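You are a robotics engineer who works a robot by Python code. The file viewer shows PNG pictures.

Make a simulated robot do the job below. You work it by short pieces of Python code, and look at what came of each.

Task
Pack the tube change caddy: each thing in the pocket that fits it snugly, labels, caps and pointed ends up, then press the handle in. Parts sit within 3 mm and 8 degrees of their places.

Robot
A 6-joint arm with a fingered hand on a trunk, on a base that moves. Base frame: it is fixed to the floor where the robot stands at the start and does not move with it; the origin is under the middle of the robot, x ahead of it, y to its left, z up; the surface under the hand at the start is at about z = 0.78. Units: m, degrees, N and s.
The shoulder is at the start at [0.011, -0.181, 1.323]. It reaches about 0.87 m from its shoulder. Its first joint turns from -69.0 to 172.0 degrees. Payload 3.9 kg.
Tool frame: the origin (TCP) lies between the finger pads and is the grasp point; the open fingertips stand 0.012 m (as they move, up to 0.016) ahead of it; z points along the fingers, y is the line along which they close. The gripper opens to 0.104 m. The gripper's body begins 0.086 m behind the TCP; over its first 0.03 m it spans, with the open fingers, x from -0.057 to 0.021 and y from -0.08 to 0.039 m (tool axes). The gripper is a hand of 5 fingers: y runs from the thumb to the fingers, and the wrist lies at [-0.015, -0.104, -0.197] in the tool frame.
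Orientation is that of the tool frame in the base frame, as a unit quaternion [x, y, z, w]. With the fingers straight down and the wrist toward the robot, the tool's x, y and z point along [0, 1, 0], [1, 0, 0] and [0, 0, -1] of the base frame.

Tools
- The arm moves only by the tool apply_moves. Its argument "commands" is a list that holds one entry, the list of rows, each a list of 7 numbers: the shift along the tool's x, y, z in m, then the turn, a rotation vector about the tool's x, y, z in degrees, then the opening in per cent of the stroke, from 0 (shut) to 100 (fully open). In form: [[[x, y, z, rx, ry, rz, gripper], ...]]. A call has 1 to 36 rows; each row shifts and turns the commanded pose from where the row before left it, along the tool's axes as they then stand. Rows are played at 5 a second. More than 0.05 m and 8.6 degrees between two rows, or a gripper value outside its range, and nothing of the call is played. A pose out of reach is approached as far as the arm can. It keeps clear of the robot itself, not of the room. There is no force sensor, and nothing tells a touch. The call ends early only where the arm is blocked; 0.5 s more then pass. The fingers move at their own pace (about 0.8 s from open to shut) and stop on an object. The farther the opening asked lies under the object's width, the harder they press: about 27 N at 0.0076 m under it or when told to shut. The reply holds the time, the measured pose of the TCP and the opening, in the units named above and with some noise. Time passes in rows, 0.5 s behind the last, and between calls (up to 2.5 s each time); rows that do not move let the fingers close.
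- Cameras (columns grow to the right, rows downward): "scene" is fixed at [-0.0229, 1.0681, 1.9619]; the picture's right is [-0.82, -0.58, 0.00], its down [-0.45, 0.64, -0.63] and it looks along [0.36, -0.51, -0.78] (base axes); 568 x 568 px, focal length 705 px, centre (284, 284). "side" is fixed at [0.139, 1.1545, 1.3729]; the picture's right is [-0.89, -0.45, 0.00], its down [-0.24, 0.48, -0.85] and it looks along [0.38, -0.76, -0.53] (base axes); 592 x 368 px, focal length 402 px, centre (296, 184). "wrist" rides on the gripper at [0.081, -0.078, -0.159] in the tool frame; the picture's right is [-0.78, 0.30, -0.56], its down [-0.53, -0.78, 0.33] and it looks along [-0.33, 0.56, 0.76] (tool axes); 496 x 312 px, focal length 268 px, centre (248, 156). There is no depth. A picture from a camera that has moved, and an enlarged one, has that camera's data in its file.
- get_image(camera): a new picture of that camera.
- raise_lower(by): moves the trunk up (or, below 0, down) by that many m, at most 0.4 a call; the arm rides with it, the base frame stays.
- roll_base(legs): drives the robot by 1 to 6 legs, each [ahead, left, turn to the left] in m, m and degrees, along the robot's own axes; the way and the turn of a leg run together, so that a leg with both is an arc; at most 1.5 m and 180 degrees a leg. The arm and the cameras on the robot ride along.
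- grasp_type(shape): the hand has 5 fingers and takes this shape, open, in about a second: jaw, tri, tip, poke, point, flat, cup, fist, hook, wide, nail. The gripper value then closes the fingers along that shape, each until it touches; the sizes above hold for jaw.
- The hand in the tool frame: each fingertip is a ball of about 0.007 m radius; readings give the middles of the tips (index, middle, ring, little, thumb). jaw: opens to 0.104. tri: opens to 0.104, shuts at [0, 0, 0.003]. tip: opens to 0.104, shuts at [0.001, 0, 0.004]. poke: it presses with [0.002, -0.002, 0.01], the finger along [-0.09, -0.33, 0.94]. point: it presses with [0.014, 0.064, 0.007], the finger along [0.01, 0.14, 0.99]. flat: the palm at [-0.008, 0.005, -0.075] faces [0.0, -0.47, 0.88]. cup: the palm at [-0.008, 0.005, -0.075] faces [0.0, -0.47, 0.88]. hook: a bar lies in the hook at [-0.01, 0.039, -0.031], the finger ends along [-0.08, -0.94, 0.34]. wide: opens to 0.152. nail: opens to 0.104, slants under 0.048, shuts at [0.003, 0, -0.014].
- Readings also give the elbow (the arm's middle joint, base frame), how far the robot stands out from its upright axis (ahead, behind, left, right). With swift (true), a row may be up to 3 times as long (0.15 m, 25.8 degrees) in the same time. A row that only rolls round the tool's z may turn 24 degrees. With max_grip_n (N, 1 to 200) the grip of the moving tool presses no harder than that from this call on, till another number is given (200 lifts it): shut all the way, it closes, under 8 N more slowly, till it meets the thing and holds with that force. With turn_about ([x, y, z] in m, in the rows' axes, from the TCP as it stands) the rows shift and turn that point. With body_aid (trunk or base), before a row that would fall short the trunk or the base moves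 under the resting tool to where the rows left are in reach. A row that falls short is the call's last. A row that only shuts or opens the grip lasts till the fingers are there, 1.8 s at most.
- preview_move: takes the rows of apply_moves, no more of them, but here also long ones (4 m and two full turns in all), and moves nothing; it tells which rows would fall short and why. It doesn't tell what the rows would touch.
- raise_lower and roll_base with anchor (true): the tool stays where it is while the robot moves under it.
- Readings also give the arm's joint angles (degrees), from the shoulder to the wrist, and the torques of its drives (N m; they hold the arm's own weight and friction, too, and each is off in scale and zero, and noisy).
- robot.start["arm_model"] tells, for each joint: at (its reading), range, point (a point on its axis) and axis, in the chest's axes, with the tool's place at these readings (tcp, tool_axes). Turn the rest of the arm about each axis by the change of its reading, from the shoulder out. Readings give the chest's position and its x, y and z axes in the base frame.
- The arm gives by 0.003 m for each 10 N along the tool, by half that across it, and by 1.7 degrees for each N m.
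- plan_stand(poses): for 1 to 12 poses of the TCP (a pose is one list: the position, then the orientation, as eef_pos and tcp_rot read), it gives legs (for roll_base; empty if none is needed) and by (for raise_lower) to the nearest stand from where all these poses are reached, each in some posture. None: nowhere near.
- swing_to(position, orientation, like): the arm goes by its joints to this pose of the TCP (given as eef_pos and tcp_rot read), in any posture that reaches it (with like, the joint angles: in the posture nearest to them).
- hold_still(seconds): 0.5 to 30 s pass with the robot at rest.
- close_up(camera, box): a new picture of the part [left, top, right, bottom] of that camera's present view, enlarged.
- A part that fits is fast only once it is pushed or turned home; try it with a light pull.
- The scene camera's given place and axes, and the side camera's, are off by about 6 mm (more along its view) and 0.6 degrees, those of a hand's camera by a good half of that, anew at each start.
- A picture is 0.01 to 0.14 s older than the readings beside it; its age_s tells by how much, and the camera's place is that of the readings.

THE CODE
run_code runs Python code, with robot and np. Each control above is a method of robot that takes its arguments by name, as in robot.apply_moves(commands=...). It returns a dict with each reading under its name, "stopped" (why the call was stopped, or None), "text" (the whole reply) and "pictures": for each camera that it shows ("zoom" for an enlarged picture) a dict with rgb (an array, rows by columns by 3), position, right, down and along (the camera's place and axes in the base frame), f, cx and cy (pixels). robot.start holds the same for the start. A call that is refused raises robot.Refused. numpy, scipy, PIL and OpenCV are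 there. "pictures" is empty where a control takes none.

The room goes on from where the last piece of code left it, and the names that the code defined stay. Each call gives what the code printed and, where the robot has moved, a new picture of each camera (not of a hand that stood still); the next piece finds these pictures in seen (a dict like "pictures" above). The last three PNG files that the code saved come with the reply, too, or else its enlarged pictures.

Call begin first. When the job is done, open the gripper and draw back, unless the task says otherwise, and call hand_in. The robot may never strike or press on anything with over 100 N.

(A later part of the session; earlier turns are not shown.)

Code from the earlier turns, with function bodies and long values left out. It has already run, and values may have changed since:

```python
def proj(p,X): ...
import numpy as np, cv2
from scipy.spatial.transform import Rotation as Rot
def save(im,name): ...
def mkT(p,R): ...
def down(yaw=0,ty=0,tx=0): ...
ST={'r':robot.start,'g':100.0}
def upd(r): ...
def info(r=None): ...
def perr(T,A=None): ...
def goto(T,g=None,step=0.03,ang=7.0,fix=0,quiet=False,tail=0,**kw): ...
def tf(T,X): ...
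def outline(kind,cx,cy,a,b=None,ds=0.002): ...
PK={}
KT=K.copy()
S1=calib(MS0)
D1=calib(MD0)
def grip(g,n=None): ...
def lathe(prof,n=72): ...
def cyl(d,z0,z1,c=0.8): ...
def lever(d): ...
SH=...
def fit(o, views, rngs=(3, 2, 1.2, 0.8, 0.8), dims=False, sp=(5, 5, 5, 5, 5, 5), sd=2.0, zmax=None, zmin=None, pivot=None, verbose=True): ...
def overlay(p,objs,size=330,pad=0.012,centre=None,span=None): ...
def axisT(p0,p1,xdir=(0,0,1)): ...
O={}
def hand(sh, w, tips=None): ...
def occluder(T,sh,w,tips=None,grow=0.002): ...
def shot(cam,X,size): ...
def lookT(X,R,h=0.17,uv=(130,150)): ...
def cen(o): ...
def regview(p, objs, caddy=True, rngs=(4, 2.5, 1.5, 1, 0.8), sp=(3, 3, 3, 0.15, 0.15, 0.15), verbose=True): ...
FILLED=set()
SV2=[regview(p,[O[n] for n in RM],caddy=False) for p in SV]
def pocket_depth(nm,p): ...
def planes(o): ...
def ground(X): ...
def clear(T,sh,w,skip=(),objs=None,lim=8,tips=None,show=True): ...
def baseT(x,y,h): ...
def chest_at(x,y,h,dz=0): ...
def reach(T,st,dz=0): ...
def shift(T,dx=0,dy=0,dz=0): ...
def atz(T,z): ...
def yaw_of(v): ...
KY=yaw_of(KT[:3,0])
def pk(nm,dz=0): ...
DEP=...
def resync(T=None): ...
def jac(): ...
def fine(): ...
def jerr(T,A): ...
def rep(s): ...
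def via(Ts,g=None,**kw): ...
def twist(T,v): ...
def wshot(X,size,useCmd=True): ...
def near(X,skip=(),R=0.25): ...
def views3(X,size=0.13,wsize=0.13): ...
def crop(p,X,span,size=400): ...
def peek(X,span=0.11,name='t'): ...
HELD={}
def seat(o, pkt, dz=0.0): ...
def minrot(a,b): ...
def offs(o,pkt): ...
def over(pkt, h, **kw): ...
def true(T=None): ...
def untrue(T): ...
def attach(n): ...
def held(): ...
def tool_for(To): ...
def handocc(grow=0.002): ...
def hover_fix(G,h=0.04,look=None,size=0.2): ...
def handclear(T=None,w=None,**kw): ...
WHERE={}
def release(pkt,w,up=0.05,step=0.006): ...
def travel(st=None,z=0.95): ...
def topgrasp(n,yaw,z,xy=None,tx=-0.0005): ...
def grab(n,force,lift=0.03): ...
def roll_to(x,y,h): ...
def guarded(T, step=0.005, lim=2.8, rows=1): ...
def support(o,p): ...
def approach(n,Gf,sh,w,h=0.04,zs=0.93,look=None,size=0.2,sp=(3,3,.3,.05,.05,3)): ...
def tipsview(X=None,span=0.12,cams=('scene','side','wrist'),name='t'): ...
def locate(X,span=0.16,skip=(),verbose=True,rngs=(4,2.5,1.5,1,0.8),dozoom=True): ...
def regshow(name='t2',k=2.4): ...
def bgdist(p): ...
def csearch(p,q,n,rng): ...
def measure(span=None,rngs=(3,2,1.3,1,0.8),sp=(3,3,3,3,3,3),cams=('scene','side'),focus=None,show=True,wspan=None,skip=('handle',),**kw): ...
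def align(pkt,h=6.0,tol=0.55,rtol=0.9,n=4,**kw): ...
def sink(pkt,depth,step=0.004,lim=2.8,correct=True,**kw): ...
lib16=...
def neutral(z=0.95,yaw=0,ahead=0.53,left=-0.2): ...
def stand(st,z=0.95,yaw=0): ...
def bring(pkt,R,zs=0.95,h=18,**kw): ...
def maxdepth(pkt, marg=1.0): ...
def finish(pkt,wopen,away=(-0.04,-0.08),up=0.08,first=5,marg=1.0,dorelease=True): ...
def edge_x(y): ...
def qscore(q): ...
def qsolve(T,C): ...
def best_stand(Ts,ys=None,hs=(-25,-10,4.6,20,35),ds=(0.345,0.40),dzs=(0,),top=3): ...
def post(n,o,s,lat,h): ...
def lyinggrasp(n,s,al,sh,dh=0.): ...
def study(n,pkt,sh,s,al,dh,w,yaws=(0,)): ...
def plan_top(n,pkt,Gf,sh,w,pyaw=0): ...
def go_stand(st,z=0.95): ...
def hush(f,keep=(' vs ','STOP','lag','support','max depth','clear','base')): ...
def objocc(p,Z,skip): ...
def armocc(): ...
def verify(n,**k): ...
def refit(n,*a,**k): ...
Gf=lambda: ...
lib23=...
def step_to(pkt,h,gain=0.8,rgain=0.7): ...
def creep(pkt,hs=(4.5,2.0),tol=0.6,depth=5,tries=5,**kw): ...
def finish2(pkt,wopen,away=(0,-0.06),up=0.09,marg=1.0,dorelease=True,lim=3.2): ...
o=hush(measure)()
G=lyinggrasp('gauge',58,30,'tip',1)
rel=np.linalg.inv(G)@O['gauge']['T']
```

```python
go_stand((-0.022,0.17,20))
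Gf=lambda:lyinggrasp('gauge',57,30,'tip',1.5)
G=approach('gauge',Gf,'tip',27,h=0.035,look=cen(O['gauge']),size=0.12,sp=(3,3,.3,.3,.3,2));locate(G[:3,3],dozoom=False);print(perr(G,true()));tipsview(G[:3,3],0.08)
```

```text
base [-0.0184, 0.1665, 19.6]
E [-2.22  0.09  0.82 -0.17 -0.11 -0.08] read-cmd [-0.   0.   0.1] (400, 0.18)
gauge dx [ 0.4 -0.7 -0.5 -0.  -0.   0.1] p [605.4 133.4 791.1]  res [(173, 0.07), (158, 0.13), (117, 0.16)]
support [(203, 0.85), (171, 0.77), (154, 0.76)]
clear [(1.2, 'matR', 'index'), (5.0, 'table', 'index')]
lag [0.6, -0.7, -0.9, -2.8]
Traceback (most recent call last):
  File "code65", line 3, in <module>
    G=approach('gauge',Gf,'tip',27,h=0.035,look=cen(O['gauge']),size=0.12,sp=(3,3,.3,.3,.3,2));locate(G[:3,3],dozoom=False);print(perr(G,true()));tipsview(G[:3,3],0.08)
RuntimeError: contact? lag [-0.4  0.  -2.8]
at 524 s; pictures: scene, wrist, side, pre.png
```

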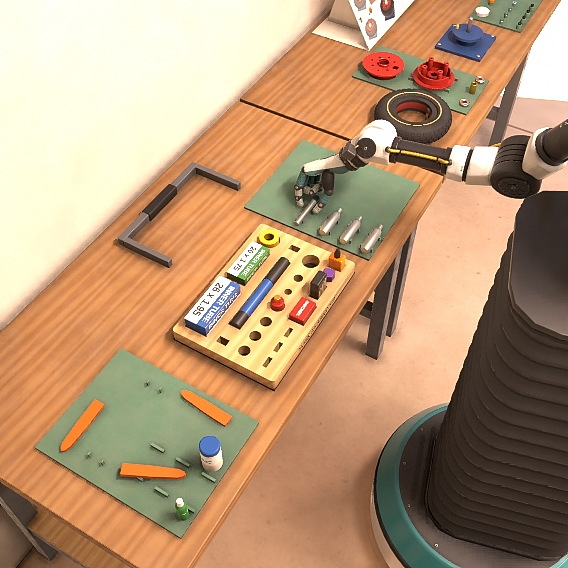

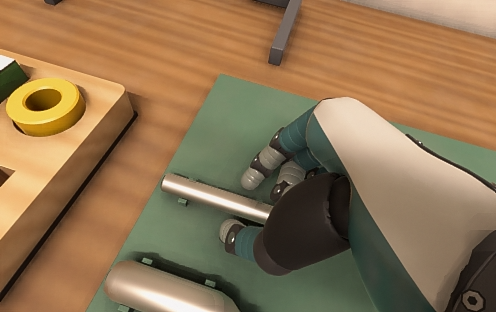

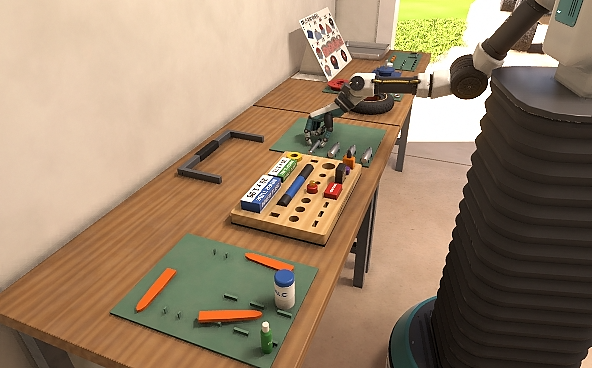

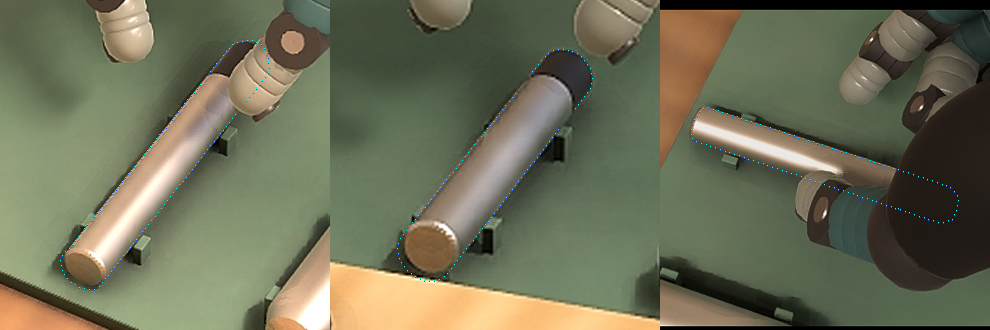

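```python
G=Gf();q=locate(cen(O['gauge']),0.11);print(perr(G,true()));tipsview(G[:3,3],0.07)
g2=dict(O['gauge']);SH['gauge']=lambda d:[cyl(d[0],0,d[1],1),lathe([(d[3]/2,d[1]),(d[3]/2,d[2]-3),(d[3]/2-2.5,d[2])])]
g2['d']=np.array([13,85,102,13.5]);g2['T']=axisT([605.3,132.5,792.8],[613.3,33,792.8])
vs=[S1,D1,SV2[1],q]
for p in vs: p.pop('bgd',None)
g2=fit(g2,vs,rngs=(2,1.2,.8,.8),dims=True,sp=(2,2,1,.5,.5,1));print(g2['T'][:3,2])
save(np.hstack([overlay(p,g2,400,0.004) for p in(S1,SV2[1],q)]),'pre')
```

```text
E [-1.34 -0.56  2.4  -0.04 -0.18 -0.14] read-cmd [ 1.1 -0.5  1.4] (338, 0.14)
(array([-0.874 ,  0.6516, -1.5809]), array([-0.1274,  0.0759,  0.0663]))
gauge dx [-0.9  0.   0.3 -0.   0.   0. ] p [604.4 132.5 793.1] d [ 14.   85.  102.2  13.7] res [(180, 0.05), (143, 0.08), (218, 0.15), (148, 0.2)]
[ 0.0807 -0.9967  0.    ]
at 524 s; pictures: t.png, pre.png
```

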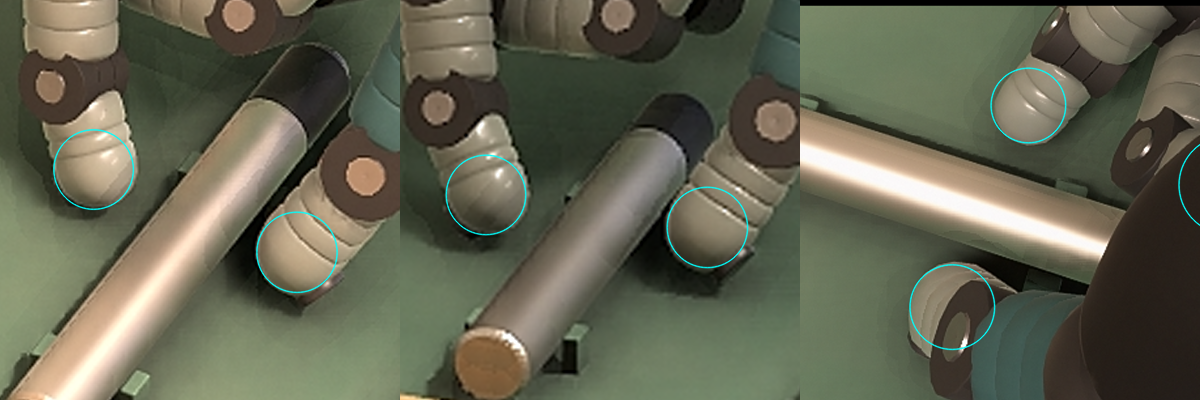

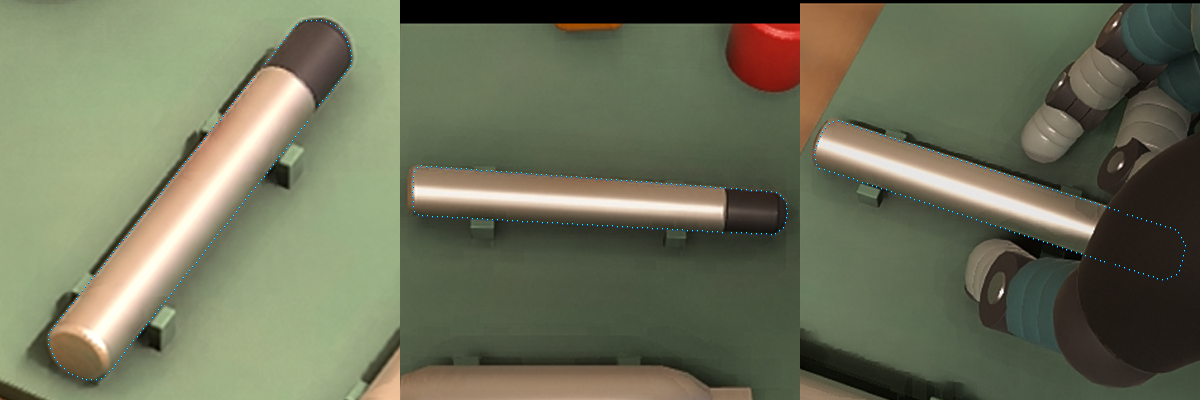

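```python
g2['zax']=0.7931;O['gauge']=g2
Gf=lambda:lyinggrasp('gauge',57,30,'tip',1.2);G=Gf();goto(untrue(G),step=0.002,tail=1);q=locate(cen(O['gauge']),0.11);print(perr(G,true()));print(tf(true(),ST['r']['fingertips'])[[0,4]])
grip(0,12);print(tf(true(),ST['r']['fingertips'])[[0,4]]);attach('gauge');goto(shift(ST['cmd'],dz=0.02),step=0.004,quiet=True);o=measure(sp=(3,3,3,6,6,6));print(o['T'][:3,2],ST['r']['gripper_width'],np.linalg.inv(true())@tf(o['T'],[0,0,0.057]).tolist().__add__([1]) if False else tf(HELD['rel'],[0,0,0.057]))
```

```text
err mm [-0.2  0.7 -2.8] deg [-0.06  0.16  0.16] w 0.0248 J [ 19  17   0  67  42 -46   8]
E [-0.61 -0.86  4.05  0.19 -0.27 -0.27] read-cmd [ 0.2 -0.7  2.8] (342, 0.15)
(array([-0.7335,  0.3038, -1.6498]), array([-0.234 ,  0.0914,  0.1272]))
[[0.6309 0.0775 0.796 ]
 [0.5886 0.0743 0.7967]]
w 0.0056 [[1.1, 11.1, 4.7], [-9.1, -4.0, -46.7], [-24.6, -6.5, -54.8], [-37.2, -9.1, -62.7], [2.0, -14.7, 4.5]]
[[0.6207 0.0778 0.7956]
 [0.5949 0.0764 0.7962]]
E [-2.04 -2.68 -0.06  0.22 -0.16 -0.09] read-cmd [-1.3 -2.2 -1.1] (321, 0.18)
gauge dx [ 0.8  1.3 -0.8 -0.6 -0.9  1.2] p [602.2 131.9 807.5]  res [(79, 0.22), (77, 0.24), (38, 0.28)]
[ 0.1047 -0.9945  0.0107] 0.006 [-0.0005 -0.      0.0077]
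at 527 s; pictures: scene, wrist, side, t.png
```

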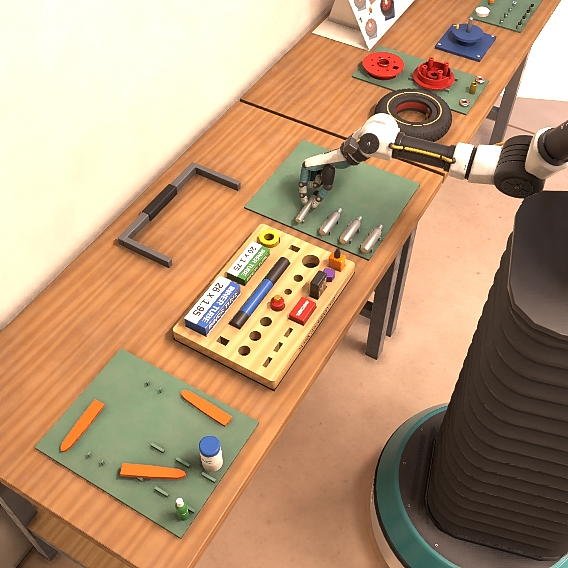

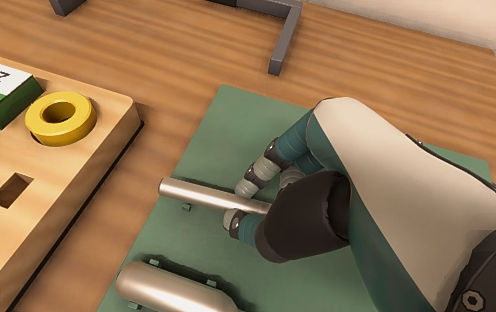

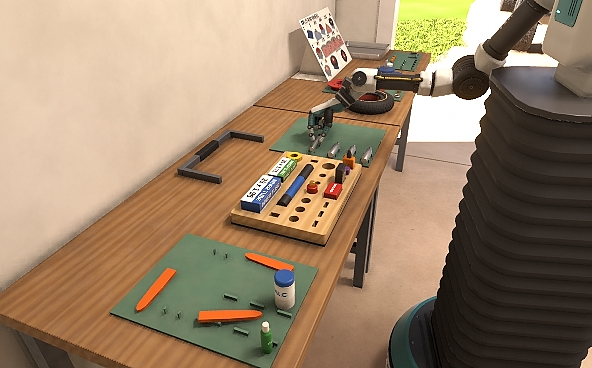

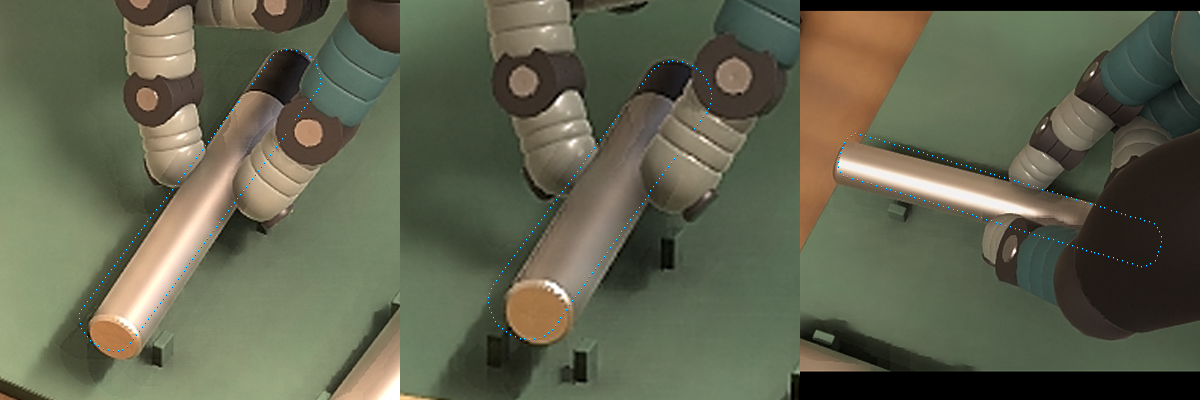

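```python
lib24=r'''
def score(o,vs):
    s=[support(o,p) for p in vs];return sum(a*b for a,b in s)/max(1,sum(a for a,b in s)),s
def fit_ms(o,vs,n=10,dp=2.,dr=3.,pivot=None,thr=0.86,**kw):
    rs=np.random.RandomState(1);best=None;c=cen(o) if pivot is None else pivot;kw.setdefault('rngs',(3,2,1.2,0.8));kw.setdefault('sp',(4,4,4,6,6,6))
    for i in range(n):
        src=o if best is None or i%2 else best[2]
        v=np.r_[rs.randn(3)*dp/1000,np.radians(rs.randn(3)*dr)]*(i>0);R=Rot.from_rotvec(v[3:]).as_matrix()
        o1=dict(src,T=mkT(R@(src['T'][:3,3]-c)+c+v[:3],R@src['T'][:3,:3]))
        try: o1=fit(o1,vs,verbose=False,**kw)
        except Exception: continue
        sc_,s=score(o1,vs)
        if best is None or sc_>best[0]: best=(sc_,s,o1)
        if best[0]>thr and i>=2: break
    print('support ms',round(best[0],2),best[1]);return best[2]
def remeasure(show=True,**kw):
    vs=HELD['vs'];o2=fit_ms(held(),vs,pivot=true()[:3,3],**kw);HELD['rel']=np.linalg.inv(true())@o2['T'];O[HELD['n']]['T']=o2['T']
    if show: save(np.hstack([overlay(p,o2,400) for p in vs]),'t')
    return o2
def inhand():
    R=HELD['rel'];a=R[:3,2];p0=R[:3,3];c=np.array([0,0,0.0036]);s=(c-p0)@a
    print('in hand: s %.1f off'%(s*1000),np.round((p0+a*s-c)*1000,1),'axis',np.round(a,3),'w',ST['r']['gripper_width'])
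'''
exec(lib24)
o=remeasure(n=14);inhand()
upd(robot.hold_still(seconds=5));hush(measure)();o=remeasure(n=4);inhand()
```

```text
support ms 0.9 [(153, 0.97), (108, 0.98), (148, 0.76)]
in hand: s 58.8 off [-2.1 -0.7  3.5] axis [-0.854  0.065 -0.516] w 0.006
support ms 0.87 [(158, 0.96), (115, 0.85), (149, 0.79)]
in hand: s 59.4 off [-2.2 -1.   3.6] axis [-0.856  0.007 -0.518] w 0.0059
at 532 s; pictures: scene, wrist, side, t.png
```

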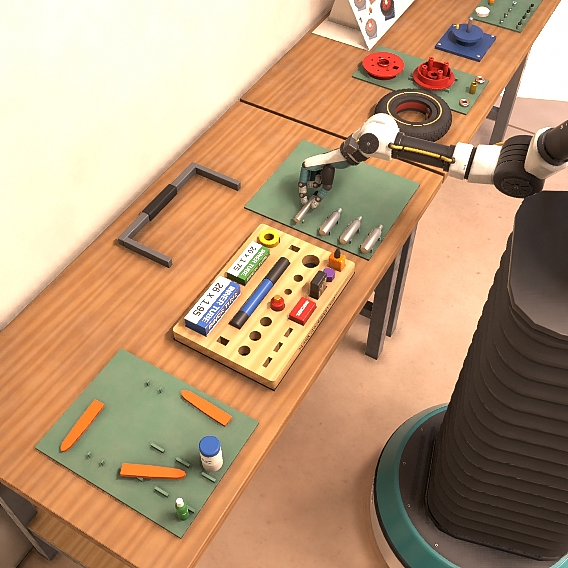

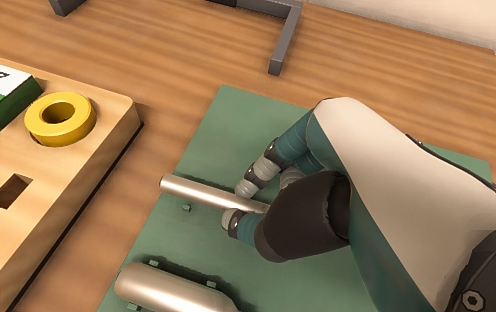

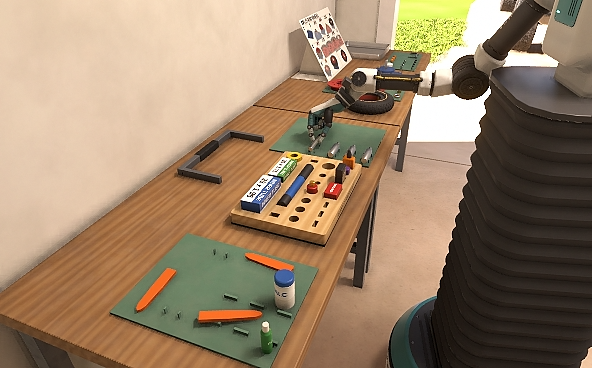

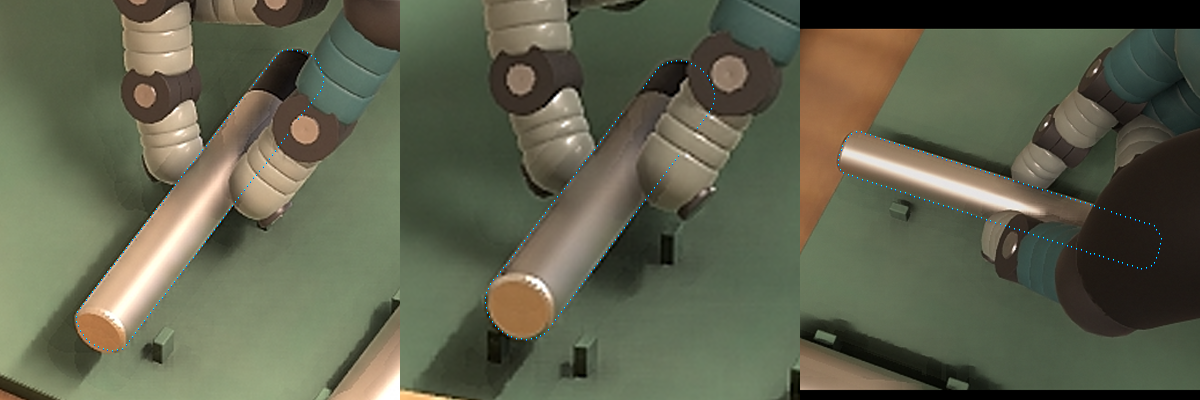

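```python
for i in range(4):
    upd(robot.hold_still(seconds=2));hush(measure)();o=hush(remeasure,keep=())(n=4);inhand();print('   ',np.round(np.array(ST['r']['fingertips'])[[0,4]]*1000,1).tolist())
```

```text
in hand: s 59.3 off [-2.3 -0.9  3.7] axis [-0.856  0.008 -0.517] w 0.0059
    [[1.2, 10.2, 5.2], [1.5, -13.6, 2.8]]
in hand: s 59.4 off [-2.2 -0.9  3.7] axis [-0.856  0.008 -0.517] w 0.0059
    [[1.2, 10.2, 5.2], [1.5, -13.6, 2.8]]
in hand: s 59.4 off [-2.3 -0.9  3.7] axis [-0.856  0.008 -0.517] w 0.0059
    [[1.2, 10.2, 5.2], [1.5, -13.6, 2.8]]
in hand: s 59.3 off [-2.3 -0.9  3.7] axis [-0.856  0.008 -0.517] w 0.0059
    [[1.2, 10.2, 5.2], [1.5, -13.6, 2.8]]
at 540 s; pictures: scene, wrist, side, t.png
```

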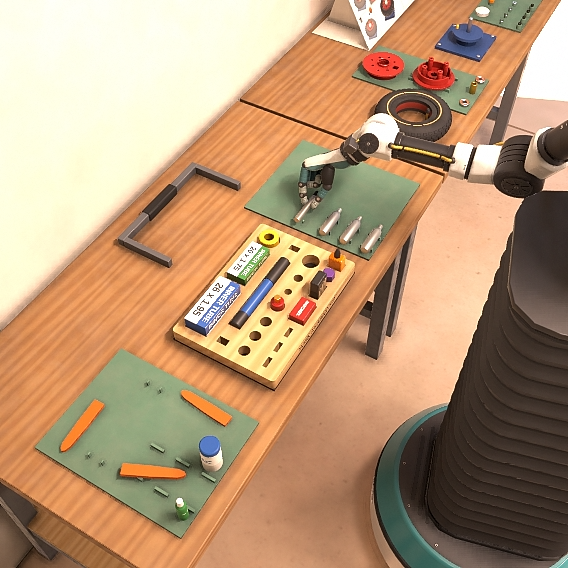

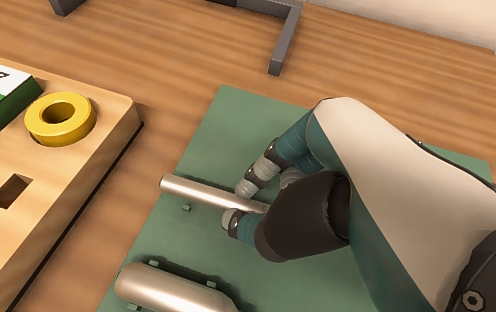

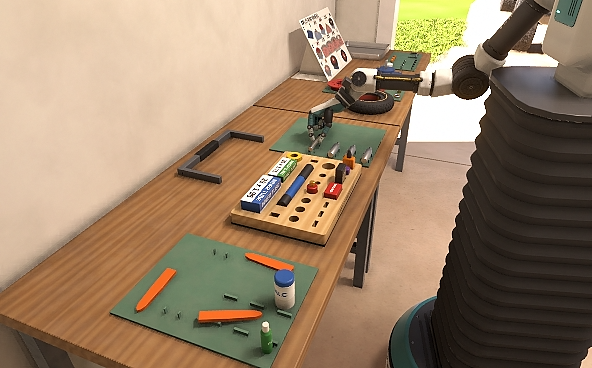

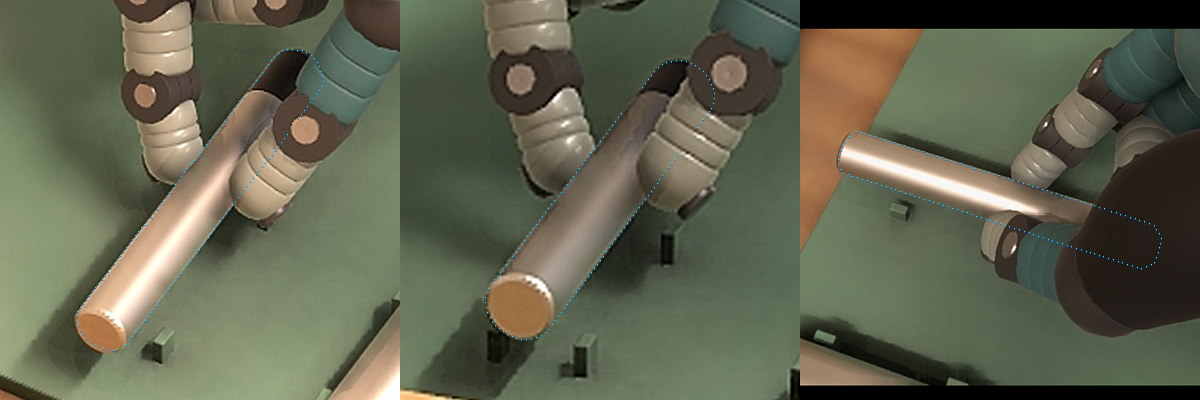

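```python
def bring2(pkt,R,zs=0.97,h=18,**kw):
    o=dict(held(),T=mkT([0,0,0],R)@HELD['rel']);T=tool_for(seat(o,pkt,(DEP[pkt]+h)/1000))
    goto(mkT([T[0,3],T[1,3],zs],ST['cmd'][:3,:3]),quiet=True);goto(atz(T,zs),quiet=True,ang=5);clear(true(T),ST['r']['shape'],ST['r']['gripper_width']*1000,skip=[HELD['n']])
    goto(shift(T,dz=0.03),quiet=True,step=0.015,tail=1);measure(rngs=(4,3,2,1.3,1,0.8),**kw);o=remeasure();inhand();offs(o,pkt)
    over(pkt,h,quiet=True,step=0.008,tail=1);measure(**kw);o=remeasure(n=4,dp=1,dr=1.5);inhand();return offs(o,pkt)
KEEP=(' vs ','STOP','lag','support','max depth','clear','base','in hand','maybe')
goto(shift(ST['cmd'],dz=0.05),step=0.01,quiet=True);go_stand((-0.057,0.58,25),0.96)
hush(bring2,KEEP)('gauge',down(KY+33,-60));info()
```

```text
base [-0.0653, 0.5875, 25.4]

Traceback (most recent call last):
  File "code70", line 8, in <module>
    hush(bring2,KEEP)('gauge',down(KY+33,-60));info()
    ~~~~~~~~~~~~~~~~~^^^^^^^^^^^^^^^^^^^^^^^^^
  File "code55", line 6, in g
    with contextlib.redirect_stdout(b): return f(*a,**k)
                                               ~^^^^^^^^
  File "code70", line 3, in bring2
    goto(mkT([T[0,3],T[1,3],zs],ST['cmd'][:3,:3]),quiet=True);goto(atz(T,zs),quiet=True,ang=5);clear(true(T),ST['r']['shape'],ST['r']['gripper_width']*1000,skip=[HELD['n']])
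    ~~~~^^^^^^^^^^^^^^^^^^^^^^^^^^^^^^^^^^^^^^^^^^^^^^^^^^^^^
RuntimeError: path not reachable q=[-16.  69.   0. 113.  59. -51.  19.] m=24.2 e=0.0622
at 548 s; pictures: scene, wrist, side
```

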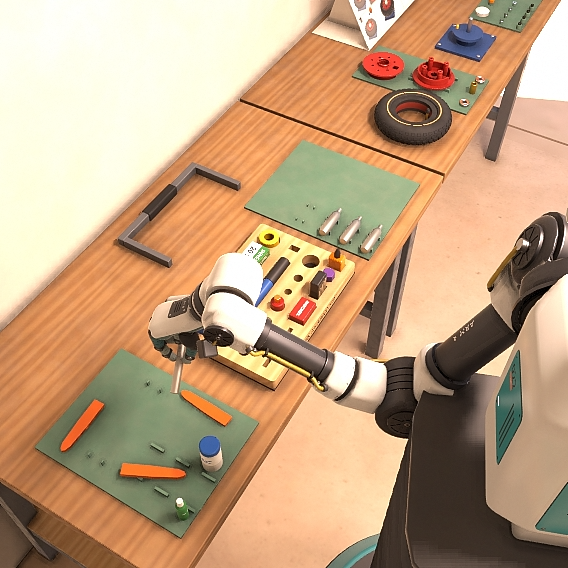

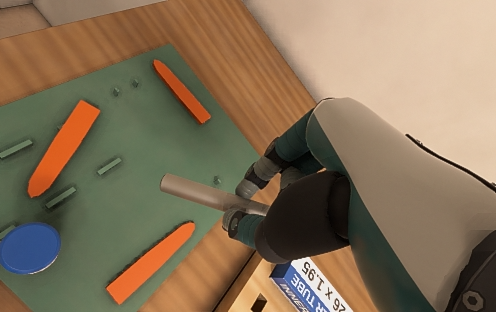

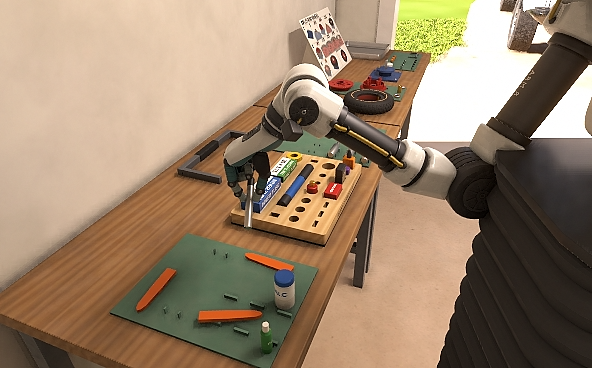

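```python
def bring2(pkt,R,zs=0.96,h=18,**kw):
    o=dict(held(),T=mkT([0,0,0],R)@HELD['rel']);T=tool_for(seat(o,pkt,(DEP[pkt]+h)/1000))
    goto(atz(T,zs),quiet=True,ang=4,step=0.02);clear(true(T),ST['r']['shape'],ST['r']['gripper_width']*1000,skip=[HELD['n']])
    goto(shift(T,dz=0.03),quiet=True,step=0.015,tail=1);measure(rngs=(4,3,2,1.3,1,0.8),**kw);o=remeasure();inhand();offs(o,pkt)
    over(pkt,h,quiet=True,step=0.008,tail=1);measure(**kw);o=remeasure(n=4,dp=1,dr=1.5);inhand();return offs(o,pkt)
hush(bring2,KEEP)('gauge',down(KY+33,-60));info()
```

```text
clear [(39.9, 'multi', 'thumb')]
support ms 0.95 [(0, 0), (99, 0.96), (148, 0.95)]
in hand: s 59.2 off [-1.7 -1.3  2.9] axis [-0.863 -0.021 -0.505] w 0.0066
gauge vs gauge: xy [ 1.5 -0.4] above seat 75.2 (rim 46.9) rot [ 1.7 -1.  -0. ]
support ms 0.9 [(15, 1.0), (81, 0.96), (148, 0.86)]
in hand: s 59.1 off [-1.9 -1.2  3.4] axis [-0.872 -0.015 -0.49 ] w 0.0066
gauge vs gauge: xy [-0.5  1.7] above seat 45.5 (rim 17.2) rot [ 0.8  1.  -0. ]
t 555.1 p [0.493, 0.3284, 0.8954] q [0.375, 0.783, -0.226, 0.443] w 0.0066 J [-16.7, 24.0, 0.0, 100.3, -38.4, -42.6, 1.6] base [-0.0653, 0.5875, 25.4] chest [-0.0888, 0.5723, 1.3211]
at 555 s; pictures: scene, wrist, side, t.png
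```

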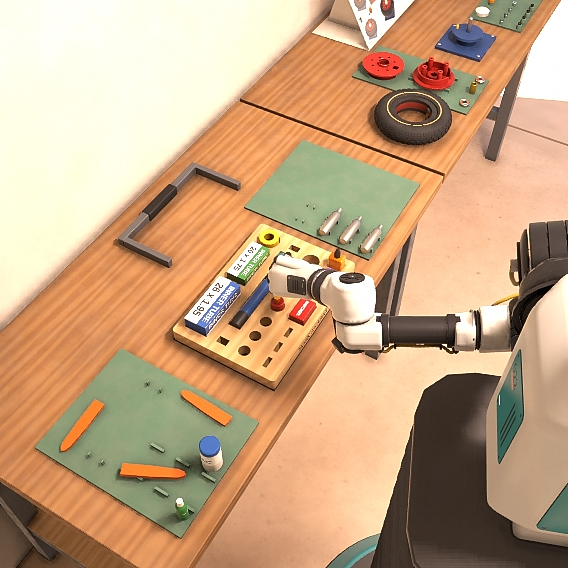

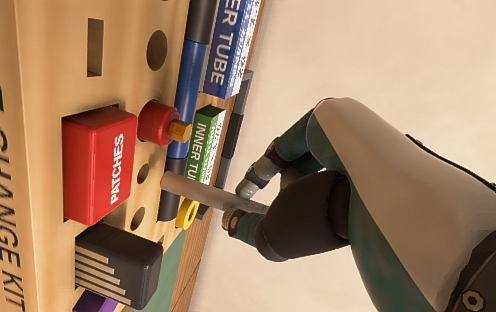

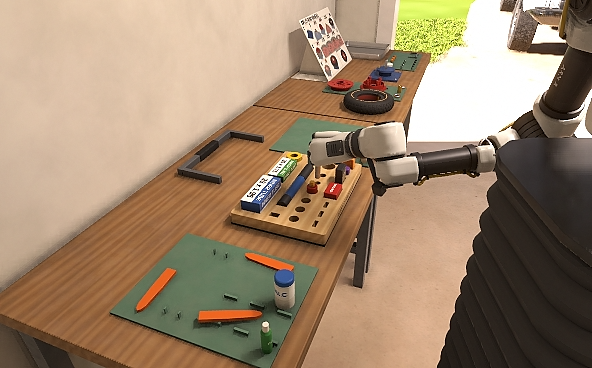

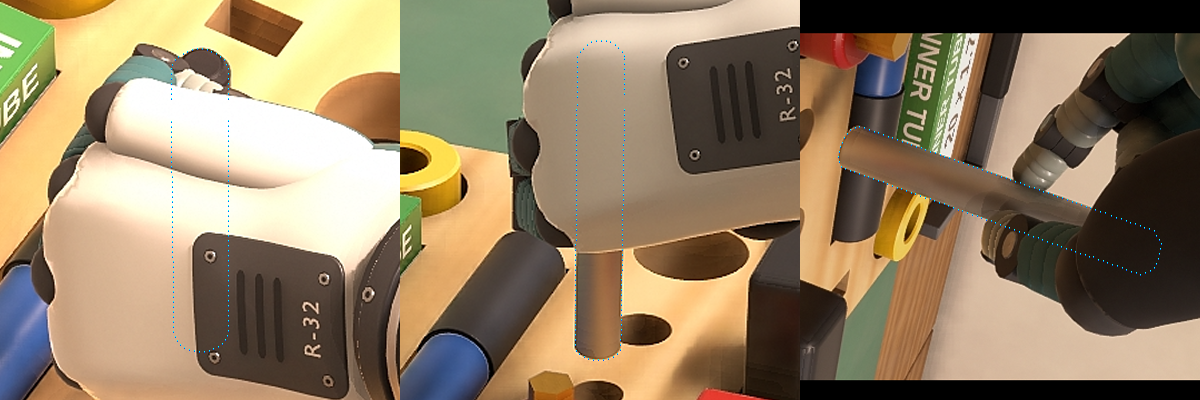

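```python
lib16=lib16.replace("and o['name'] not in WHERE]","and o['name']!='pump']").replace("    p['occ']=occ2;","    p['occ']=occ2;p['bgd']=bgdist(p);");exec(lib16)
m=dict(rngs=(1.8,1.2,0.8),sp=(1,1,1,.5,.5,.5))
o=measure(**m);offs(o,'gauge')
for h in(10,6,3):
    step_to('gauge',h);o=measure(**m);offs(o,'gauge')
X=pk('gauge',0.004);ims=[]
for p in HELD['vs'][1:]:
    im=overlay(p,o,450,centre=X,span=0.05);k=p['f']/((X-p['position'])@p['along']);s=450/(0.05*k)
    for u in (proj(p,tf(KT,outline(*PK['gauge'],ds=0.001)[0]))-proj(p,X))*s+225: cv2.circle(im,(int(u[0]),int(u[1])),1,(0,255,0),-1)
    ims.append(im)
save(np.hstack(ims),'t')
```

```text
E [ 1.59 -1.24 -1.97  0.17  0.3   0.51] read-cmd [ 1.   0.8 -0.4] (605, 0.14)
gauge dx [-0.   0.  -0.  -0.  -0.1 -0. ] p [495.7 320.7 832.8]  res [(14, 0.29), (77, 0.09), (120, 0.09)]
gauge vs gauge: xy [-0.5  1.8] above seat 45.5 (rim 17.2) rot [0.7 1.1 0. ]
E [ 2.02 -1.9  -1.73  0.35  0.34  0.21] read-cmd [ 2.8 -0.7 -0. ] (587, 0.14)
gauge dx [-0.1  0.1  0.   0.  -0.  -0. ] p [496.6 319.  825.8]  res [(16, 0.37), (73, 0.06), (127, 0.08)]
gauge vs gauge: xy [ 0.2 -0.1] above seat 38.5 (rim 10.2) rot [0.4 0.3 0. ]
E [ 1.09 -2.2  -2.09  0.26  0.19  0.16] read-cmd [ 2.3 -0.8 -1.3] (558, 0.13)
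gauge dx [ 0.  -0.   0.1  0.   0.  -0. ] p [495.7 318.6 821.3]  res [(17, 0.28), (64, 0.07), (121, 0.09)]
gauge vs gauge: xy [-0.8 -0.4] above seat 34.0 (rim 5.7) rot [ 0. -0. -0.]
E [ 1.69 -1.85 -1.91  0.27  0.19  0.19] read-cmd [ 2.1 -0.1 -1.6] (559, 0.13)
gauge dx [-0.1  0.  -0.1  0.   0.  -0. ] p [496.8 319.4 818.7]  res [(17, 0.17), (62, 0.06), (124, 0.06)]
gauge vs gauge: xy [0.4 0.3] above seat 31.4 (rim 3.1) rot [ 0.1 -0.  -0. ]
at 557 s; pictures: scene, wrist, side, t.png
```

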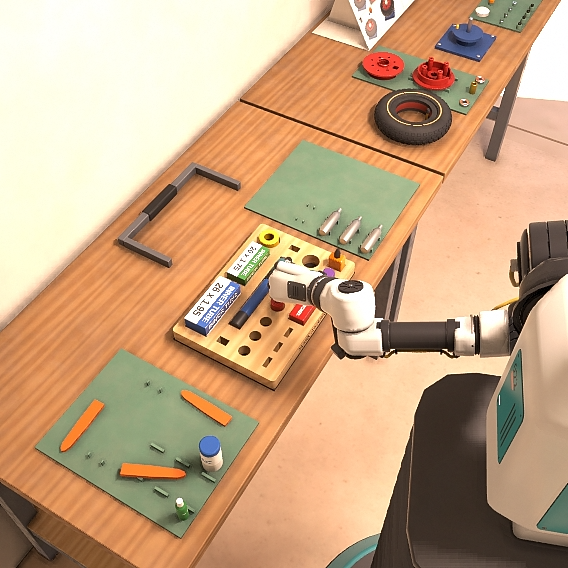

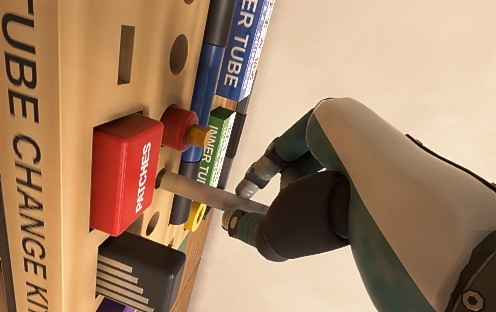

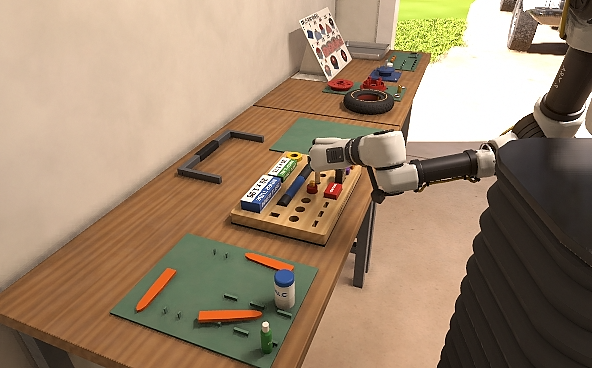

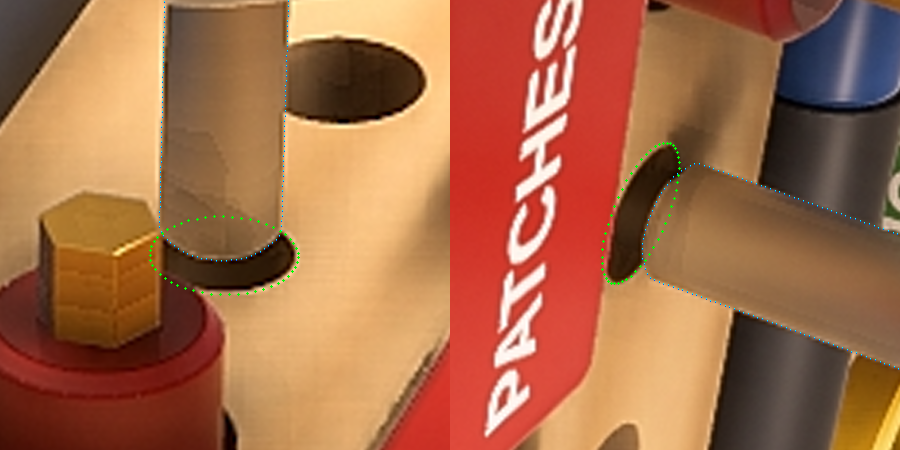

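```python
def release_back(pkt,w,back=0.035,up=0.09):
    n=HELD['n'];o=held();grip(w/1.04);HELD.clear();O[n]['T']=seat(o,pkt);WHERE[n]=pkt;FILLED.add(pkt)
    z=ST['cmd'][:3,2];d=-z*back;d[2]=max(d[2],0.012);goto(shift(ST['cmd'],*d),step=0.007,quiet=True);goto(shift(ST['cmd'],dz=up),step=0.015,quiet=True)
hush(creep,KEEP)('gauge',hs=(1.8,));hush(finish2,KEEP)('gauge',24,dorelease=False);inhand()
release_back('gauge',24);goto(mkT([0.47,0.30,0.99],down(KY+15,-20)),quiet=True);hush(verify)('gauge');
```

```text
gauge vs gauge: xy [0.  0.2] above seat 30.9 (rim 2.6) rot [ 0.1 -0.   0. ]
gauge vs gauge: xy [ 0.6 -0.4] above seat 25.8 (rim -2.5) rot [-0.2 -0.4  0. ]
gauge vs gauge: xy [-1.1 -0.2] above seat 24.0 (rim -4.3) rot [-0.9  0.2  0. ]
max depth 27.5
lag z [0.3, 0.7, 1.0, 0.3]
gauge vs gauge: xy [ 0.5 -0.4] above seat 1.4 (rim -26.9) rot [-0.8  0.3  0. ]
clear [(5.3, 'infl', 'index')]
in hand: s 58.2 off [-1.6 -0.8  2.7] axis [-0.864  0.003 -0.504] w 0.0069
w 0.0227 [[0.5, 20.0, 4.8], [-9.2, -3.8, -48.3], [-25.4, -7.2, -57.0], [-35.8, -7.9, -63.0], [-0.6, -20.3, 3.9]]
Traceback (most recent call last):
  File "code73", line 5, in <module>
    release_back('gauge',24);goto(mkT([0.47,0.30,0.99],down(KY+15,-20)),quiet=True);hush(verify)('gauge');
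                             ~~~~^^^^^^^^^^^^^^^^^^^^^^^^^^^^^^^^^^^^^^^^^^^^^^^^^^
RuntimeError: path not reachable q=[-39.  88.   0. 124.  21. -51.  61.] m=20.3 e=0.0606
at 567 s; pictures: scene, wrist, side, t.png
```

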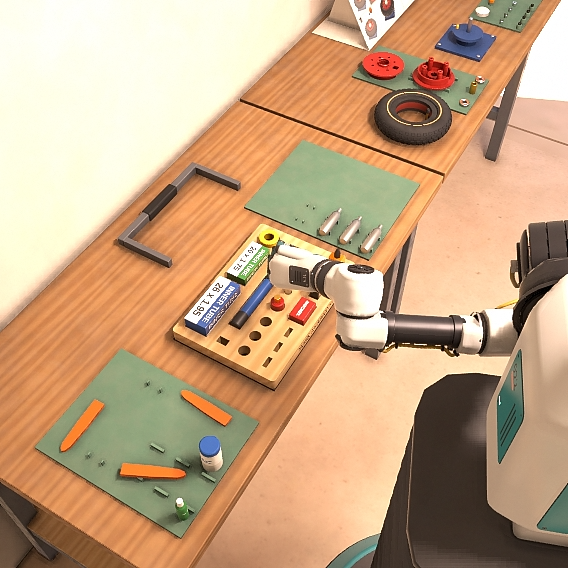

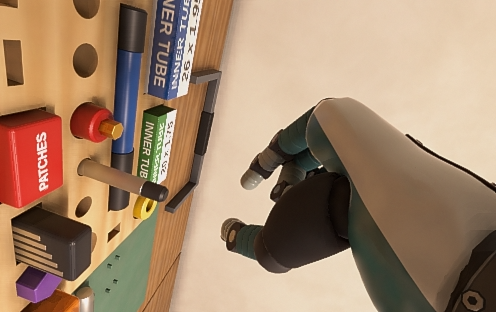

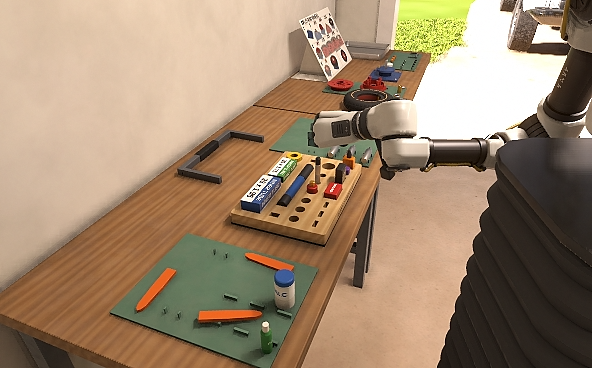

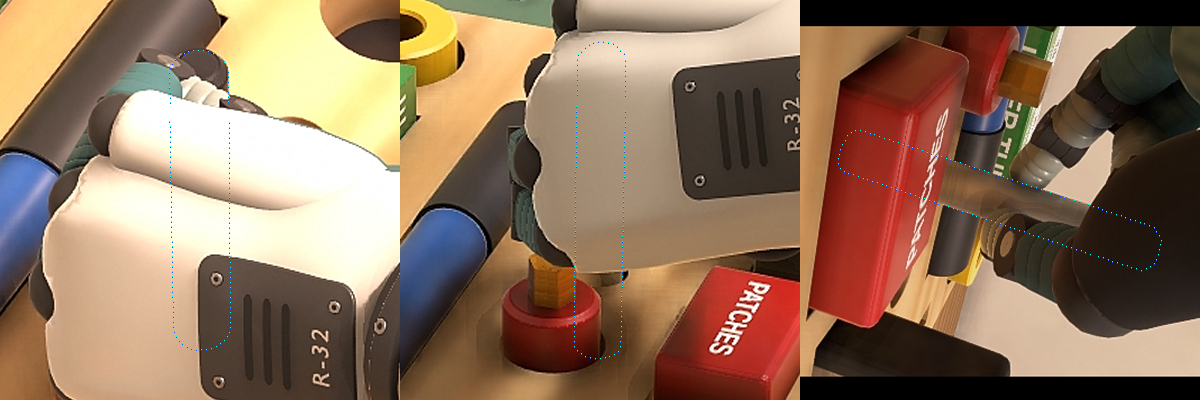

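```python
hush(verify)('gauge',cams=('side',),show=False)
for n in('c0','c1','c2'): O[n]['zax']=0.7971
study('c0','co3','tip',42,30,0,33,(33,))
Gf=lambda:lyinggrasp('c0',41,30,'tip',0.3)
st=best_stand([Gf(),atz(Gf(),0.92)],top=1)
go_stand(st,0.97)
G=hush(approach,KEEP)('c0',Gf,'tip',34,h=0.04,look=cen(O['c0']),size=0.12,sp=(3,3,.3,.3,.3,2));locate(G[:3,3],dozoom=False);print(perr(G,true())[0]);tipsview(G[:3,3],0.08)
```

```text
gauge vs gauge: xy [ 0.3 -0.3] above seat 1.5 (rim -26.8) rot [ 0.1  0.1 -0. ]
c0 tip s 42 al 30 dh 0  own 8.4 clear [(1.9, 'post_c01-1', 'thumb'), (2.5, 'post_c111', 'thumb')]
     place 33 clear [(6.2, 'caddy', 'thumb')]
(42.6, (np.float64(0.022), 0.304, 4.6), 0, [[11, 20, 80, 52, -56, -4], [9, 26, 100, 50, -68, 14]])
base [0.0225, 0.3051, 3.8]
support [(188, 0.96), (162, 0.84), (123, 0.93)]
clear [(4.3, 'matR', 'index'), (6.7, 'c1', 'thumb')]
lag z [-0.5, 0.2, 0.7, 0.4]
E [-2.13  0.42 -0.28  0.02 -0.3  -0.28] read-cmd [ 0.1  1.  -0.5] (471, 0.12)
[-1.3486 -0.2541 -0.5285]
at 580 s; pictures: scene, wrist, side, pre.png, t.png
```

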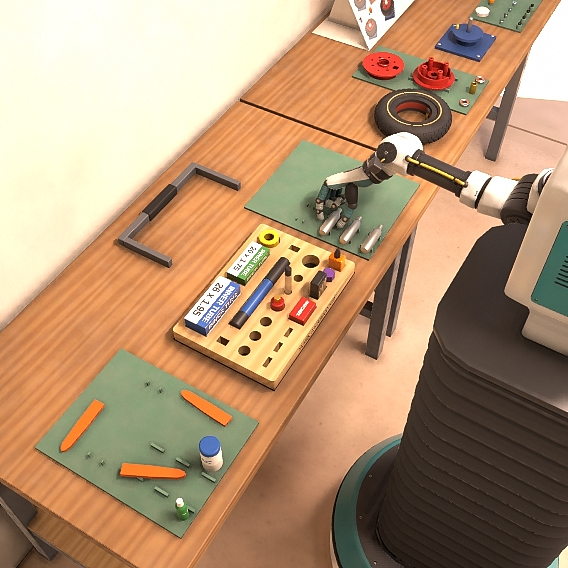

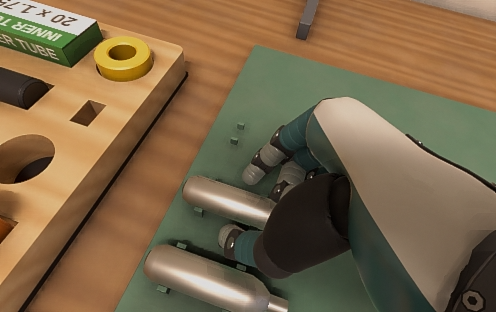

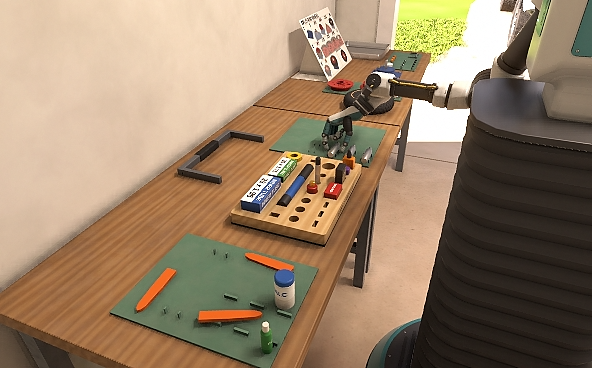

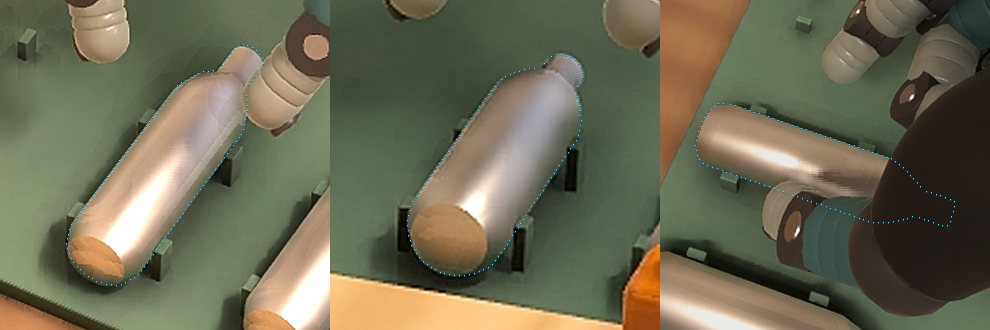

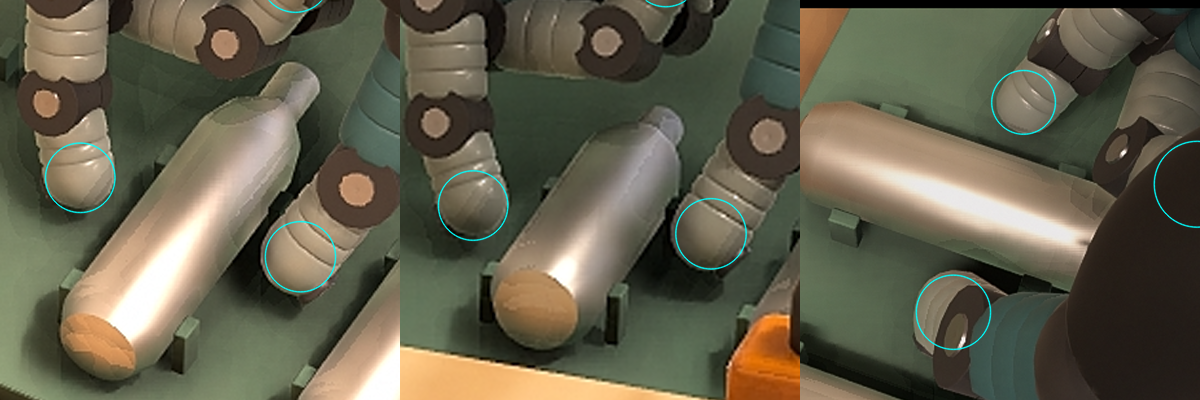

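```python
SH['co2']=lambda d:[lathe([(d[0]/2-3,0),(d[0]/2,6),(d[0]/2,d[1]),(d[0]/2-2,d[1]+6),(d[2]/2,d[4])]),cyl(d[2],d[4],d[3],.5)]
def lift_lying(n,force=14):
    locate(true()[:3,3],dozoom=False,verbose=False);goto(untrue(G),step=0.003,quiet=True,tail=1)
    grip(0,force);attach(n);goto(shift(ST['cmd'],dz=0.025),step=0.004,quiet=True);upd(robot.hold_still(seconds=2));measure(sp=(3,3,3,6,6,6),show=False);remeasure(show=False);inhand()
hush(lift_lying,KEEP)('c0')
R=down(KY+33,-60);T=tool_for(seat(dict(held(),T=mkT([0,0,0],R)@HELD['rel']),'co3'));st=best_stand([T,atz(T,0.96)],top=1)
goto(shift(ST['cmd'],dz=0.05),step=0.01,quiet=True);go_stand(st,0.97)
hush(bring2,KEEP)('co3',R);info()
```

```text
support ms 0.96 [(136, 0.99), (115, 0.97), (114, 0.93)]
in hand: s 40.6 off [-0.5  0.3  0.8] axis [-0.86   0.01  -0.511] w 0.0175
(28.7, (np.float64(-0.053), 0.55, 35), 0, [[-15, 11, 89, -61, -43, 19], [-16, 14, 115, -43, -60, -7]])
base [-0.0531, 0.553, 35.0]
clear [(38.8, 'infl', 'thumb')]
support ms 0.9 [(11, 0.82), (47, 0.96), (114, 0.88)]
in hand: s 41.0 off [-0.4 -0.1  0.7] axis [-0.865 -0.008 -0.503] w 0.0171
c0 vs co3: xy [1.8 0.8] above seat 75.4 (rim 47.1) rot [ 1.1 -0.7 -0. ]
support ms 0.91 [(13, 1.0), (35, 0.89), (115, 0.9)]
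in hand: s 41.0 off [-0.4 -0.1  0.6] axis [-0.865 -0.007 -0.501] w 0.0171
c0 vs co3: xy [-0.8  0.3] above seat 46.3 (rim 18.0) rot [0.2 0.3 0. ]
t 599.9 p [0.4871, 0.4118, 0.8773] q [0.38, 0.779, -0.222, 0.447] w 0.0171 J [-17.0, 11.2, 0.0, 100.2, -53.7, -49.0, 7.1] base [-0.0531, 0.553, 35.0] chest [-0.0752, 0.5361, 1.3221]
at 600 s; pictures: scene, wrist, side, t.png
```

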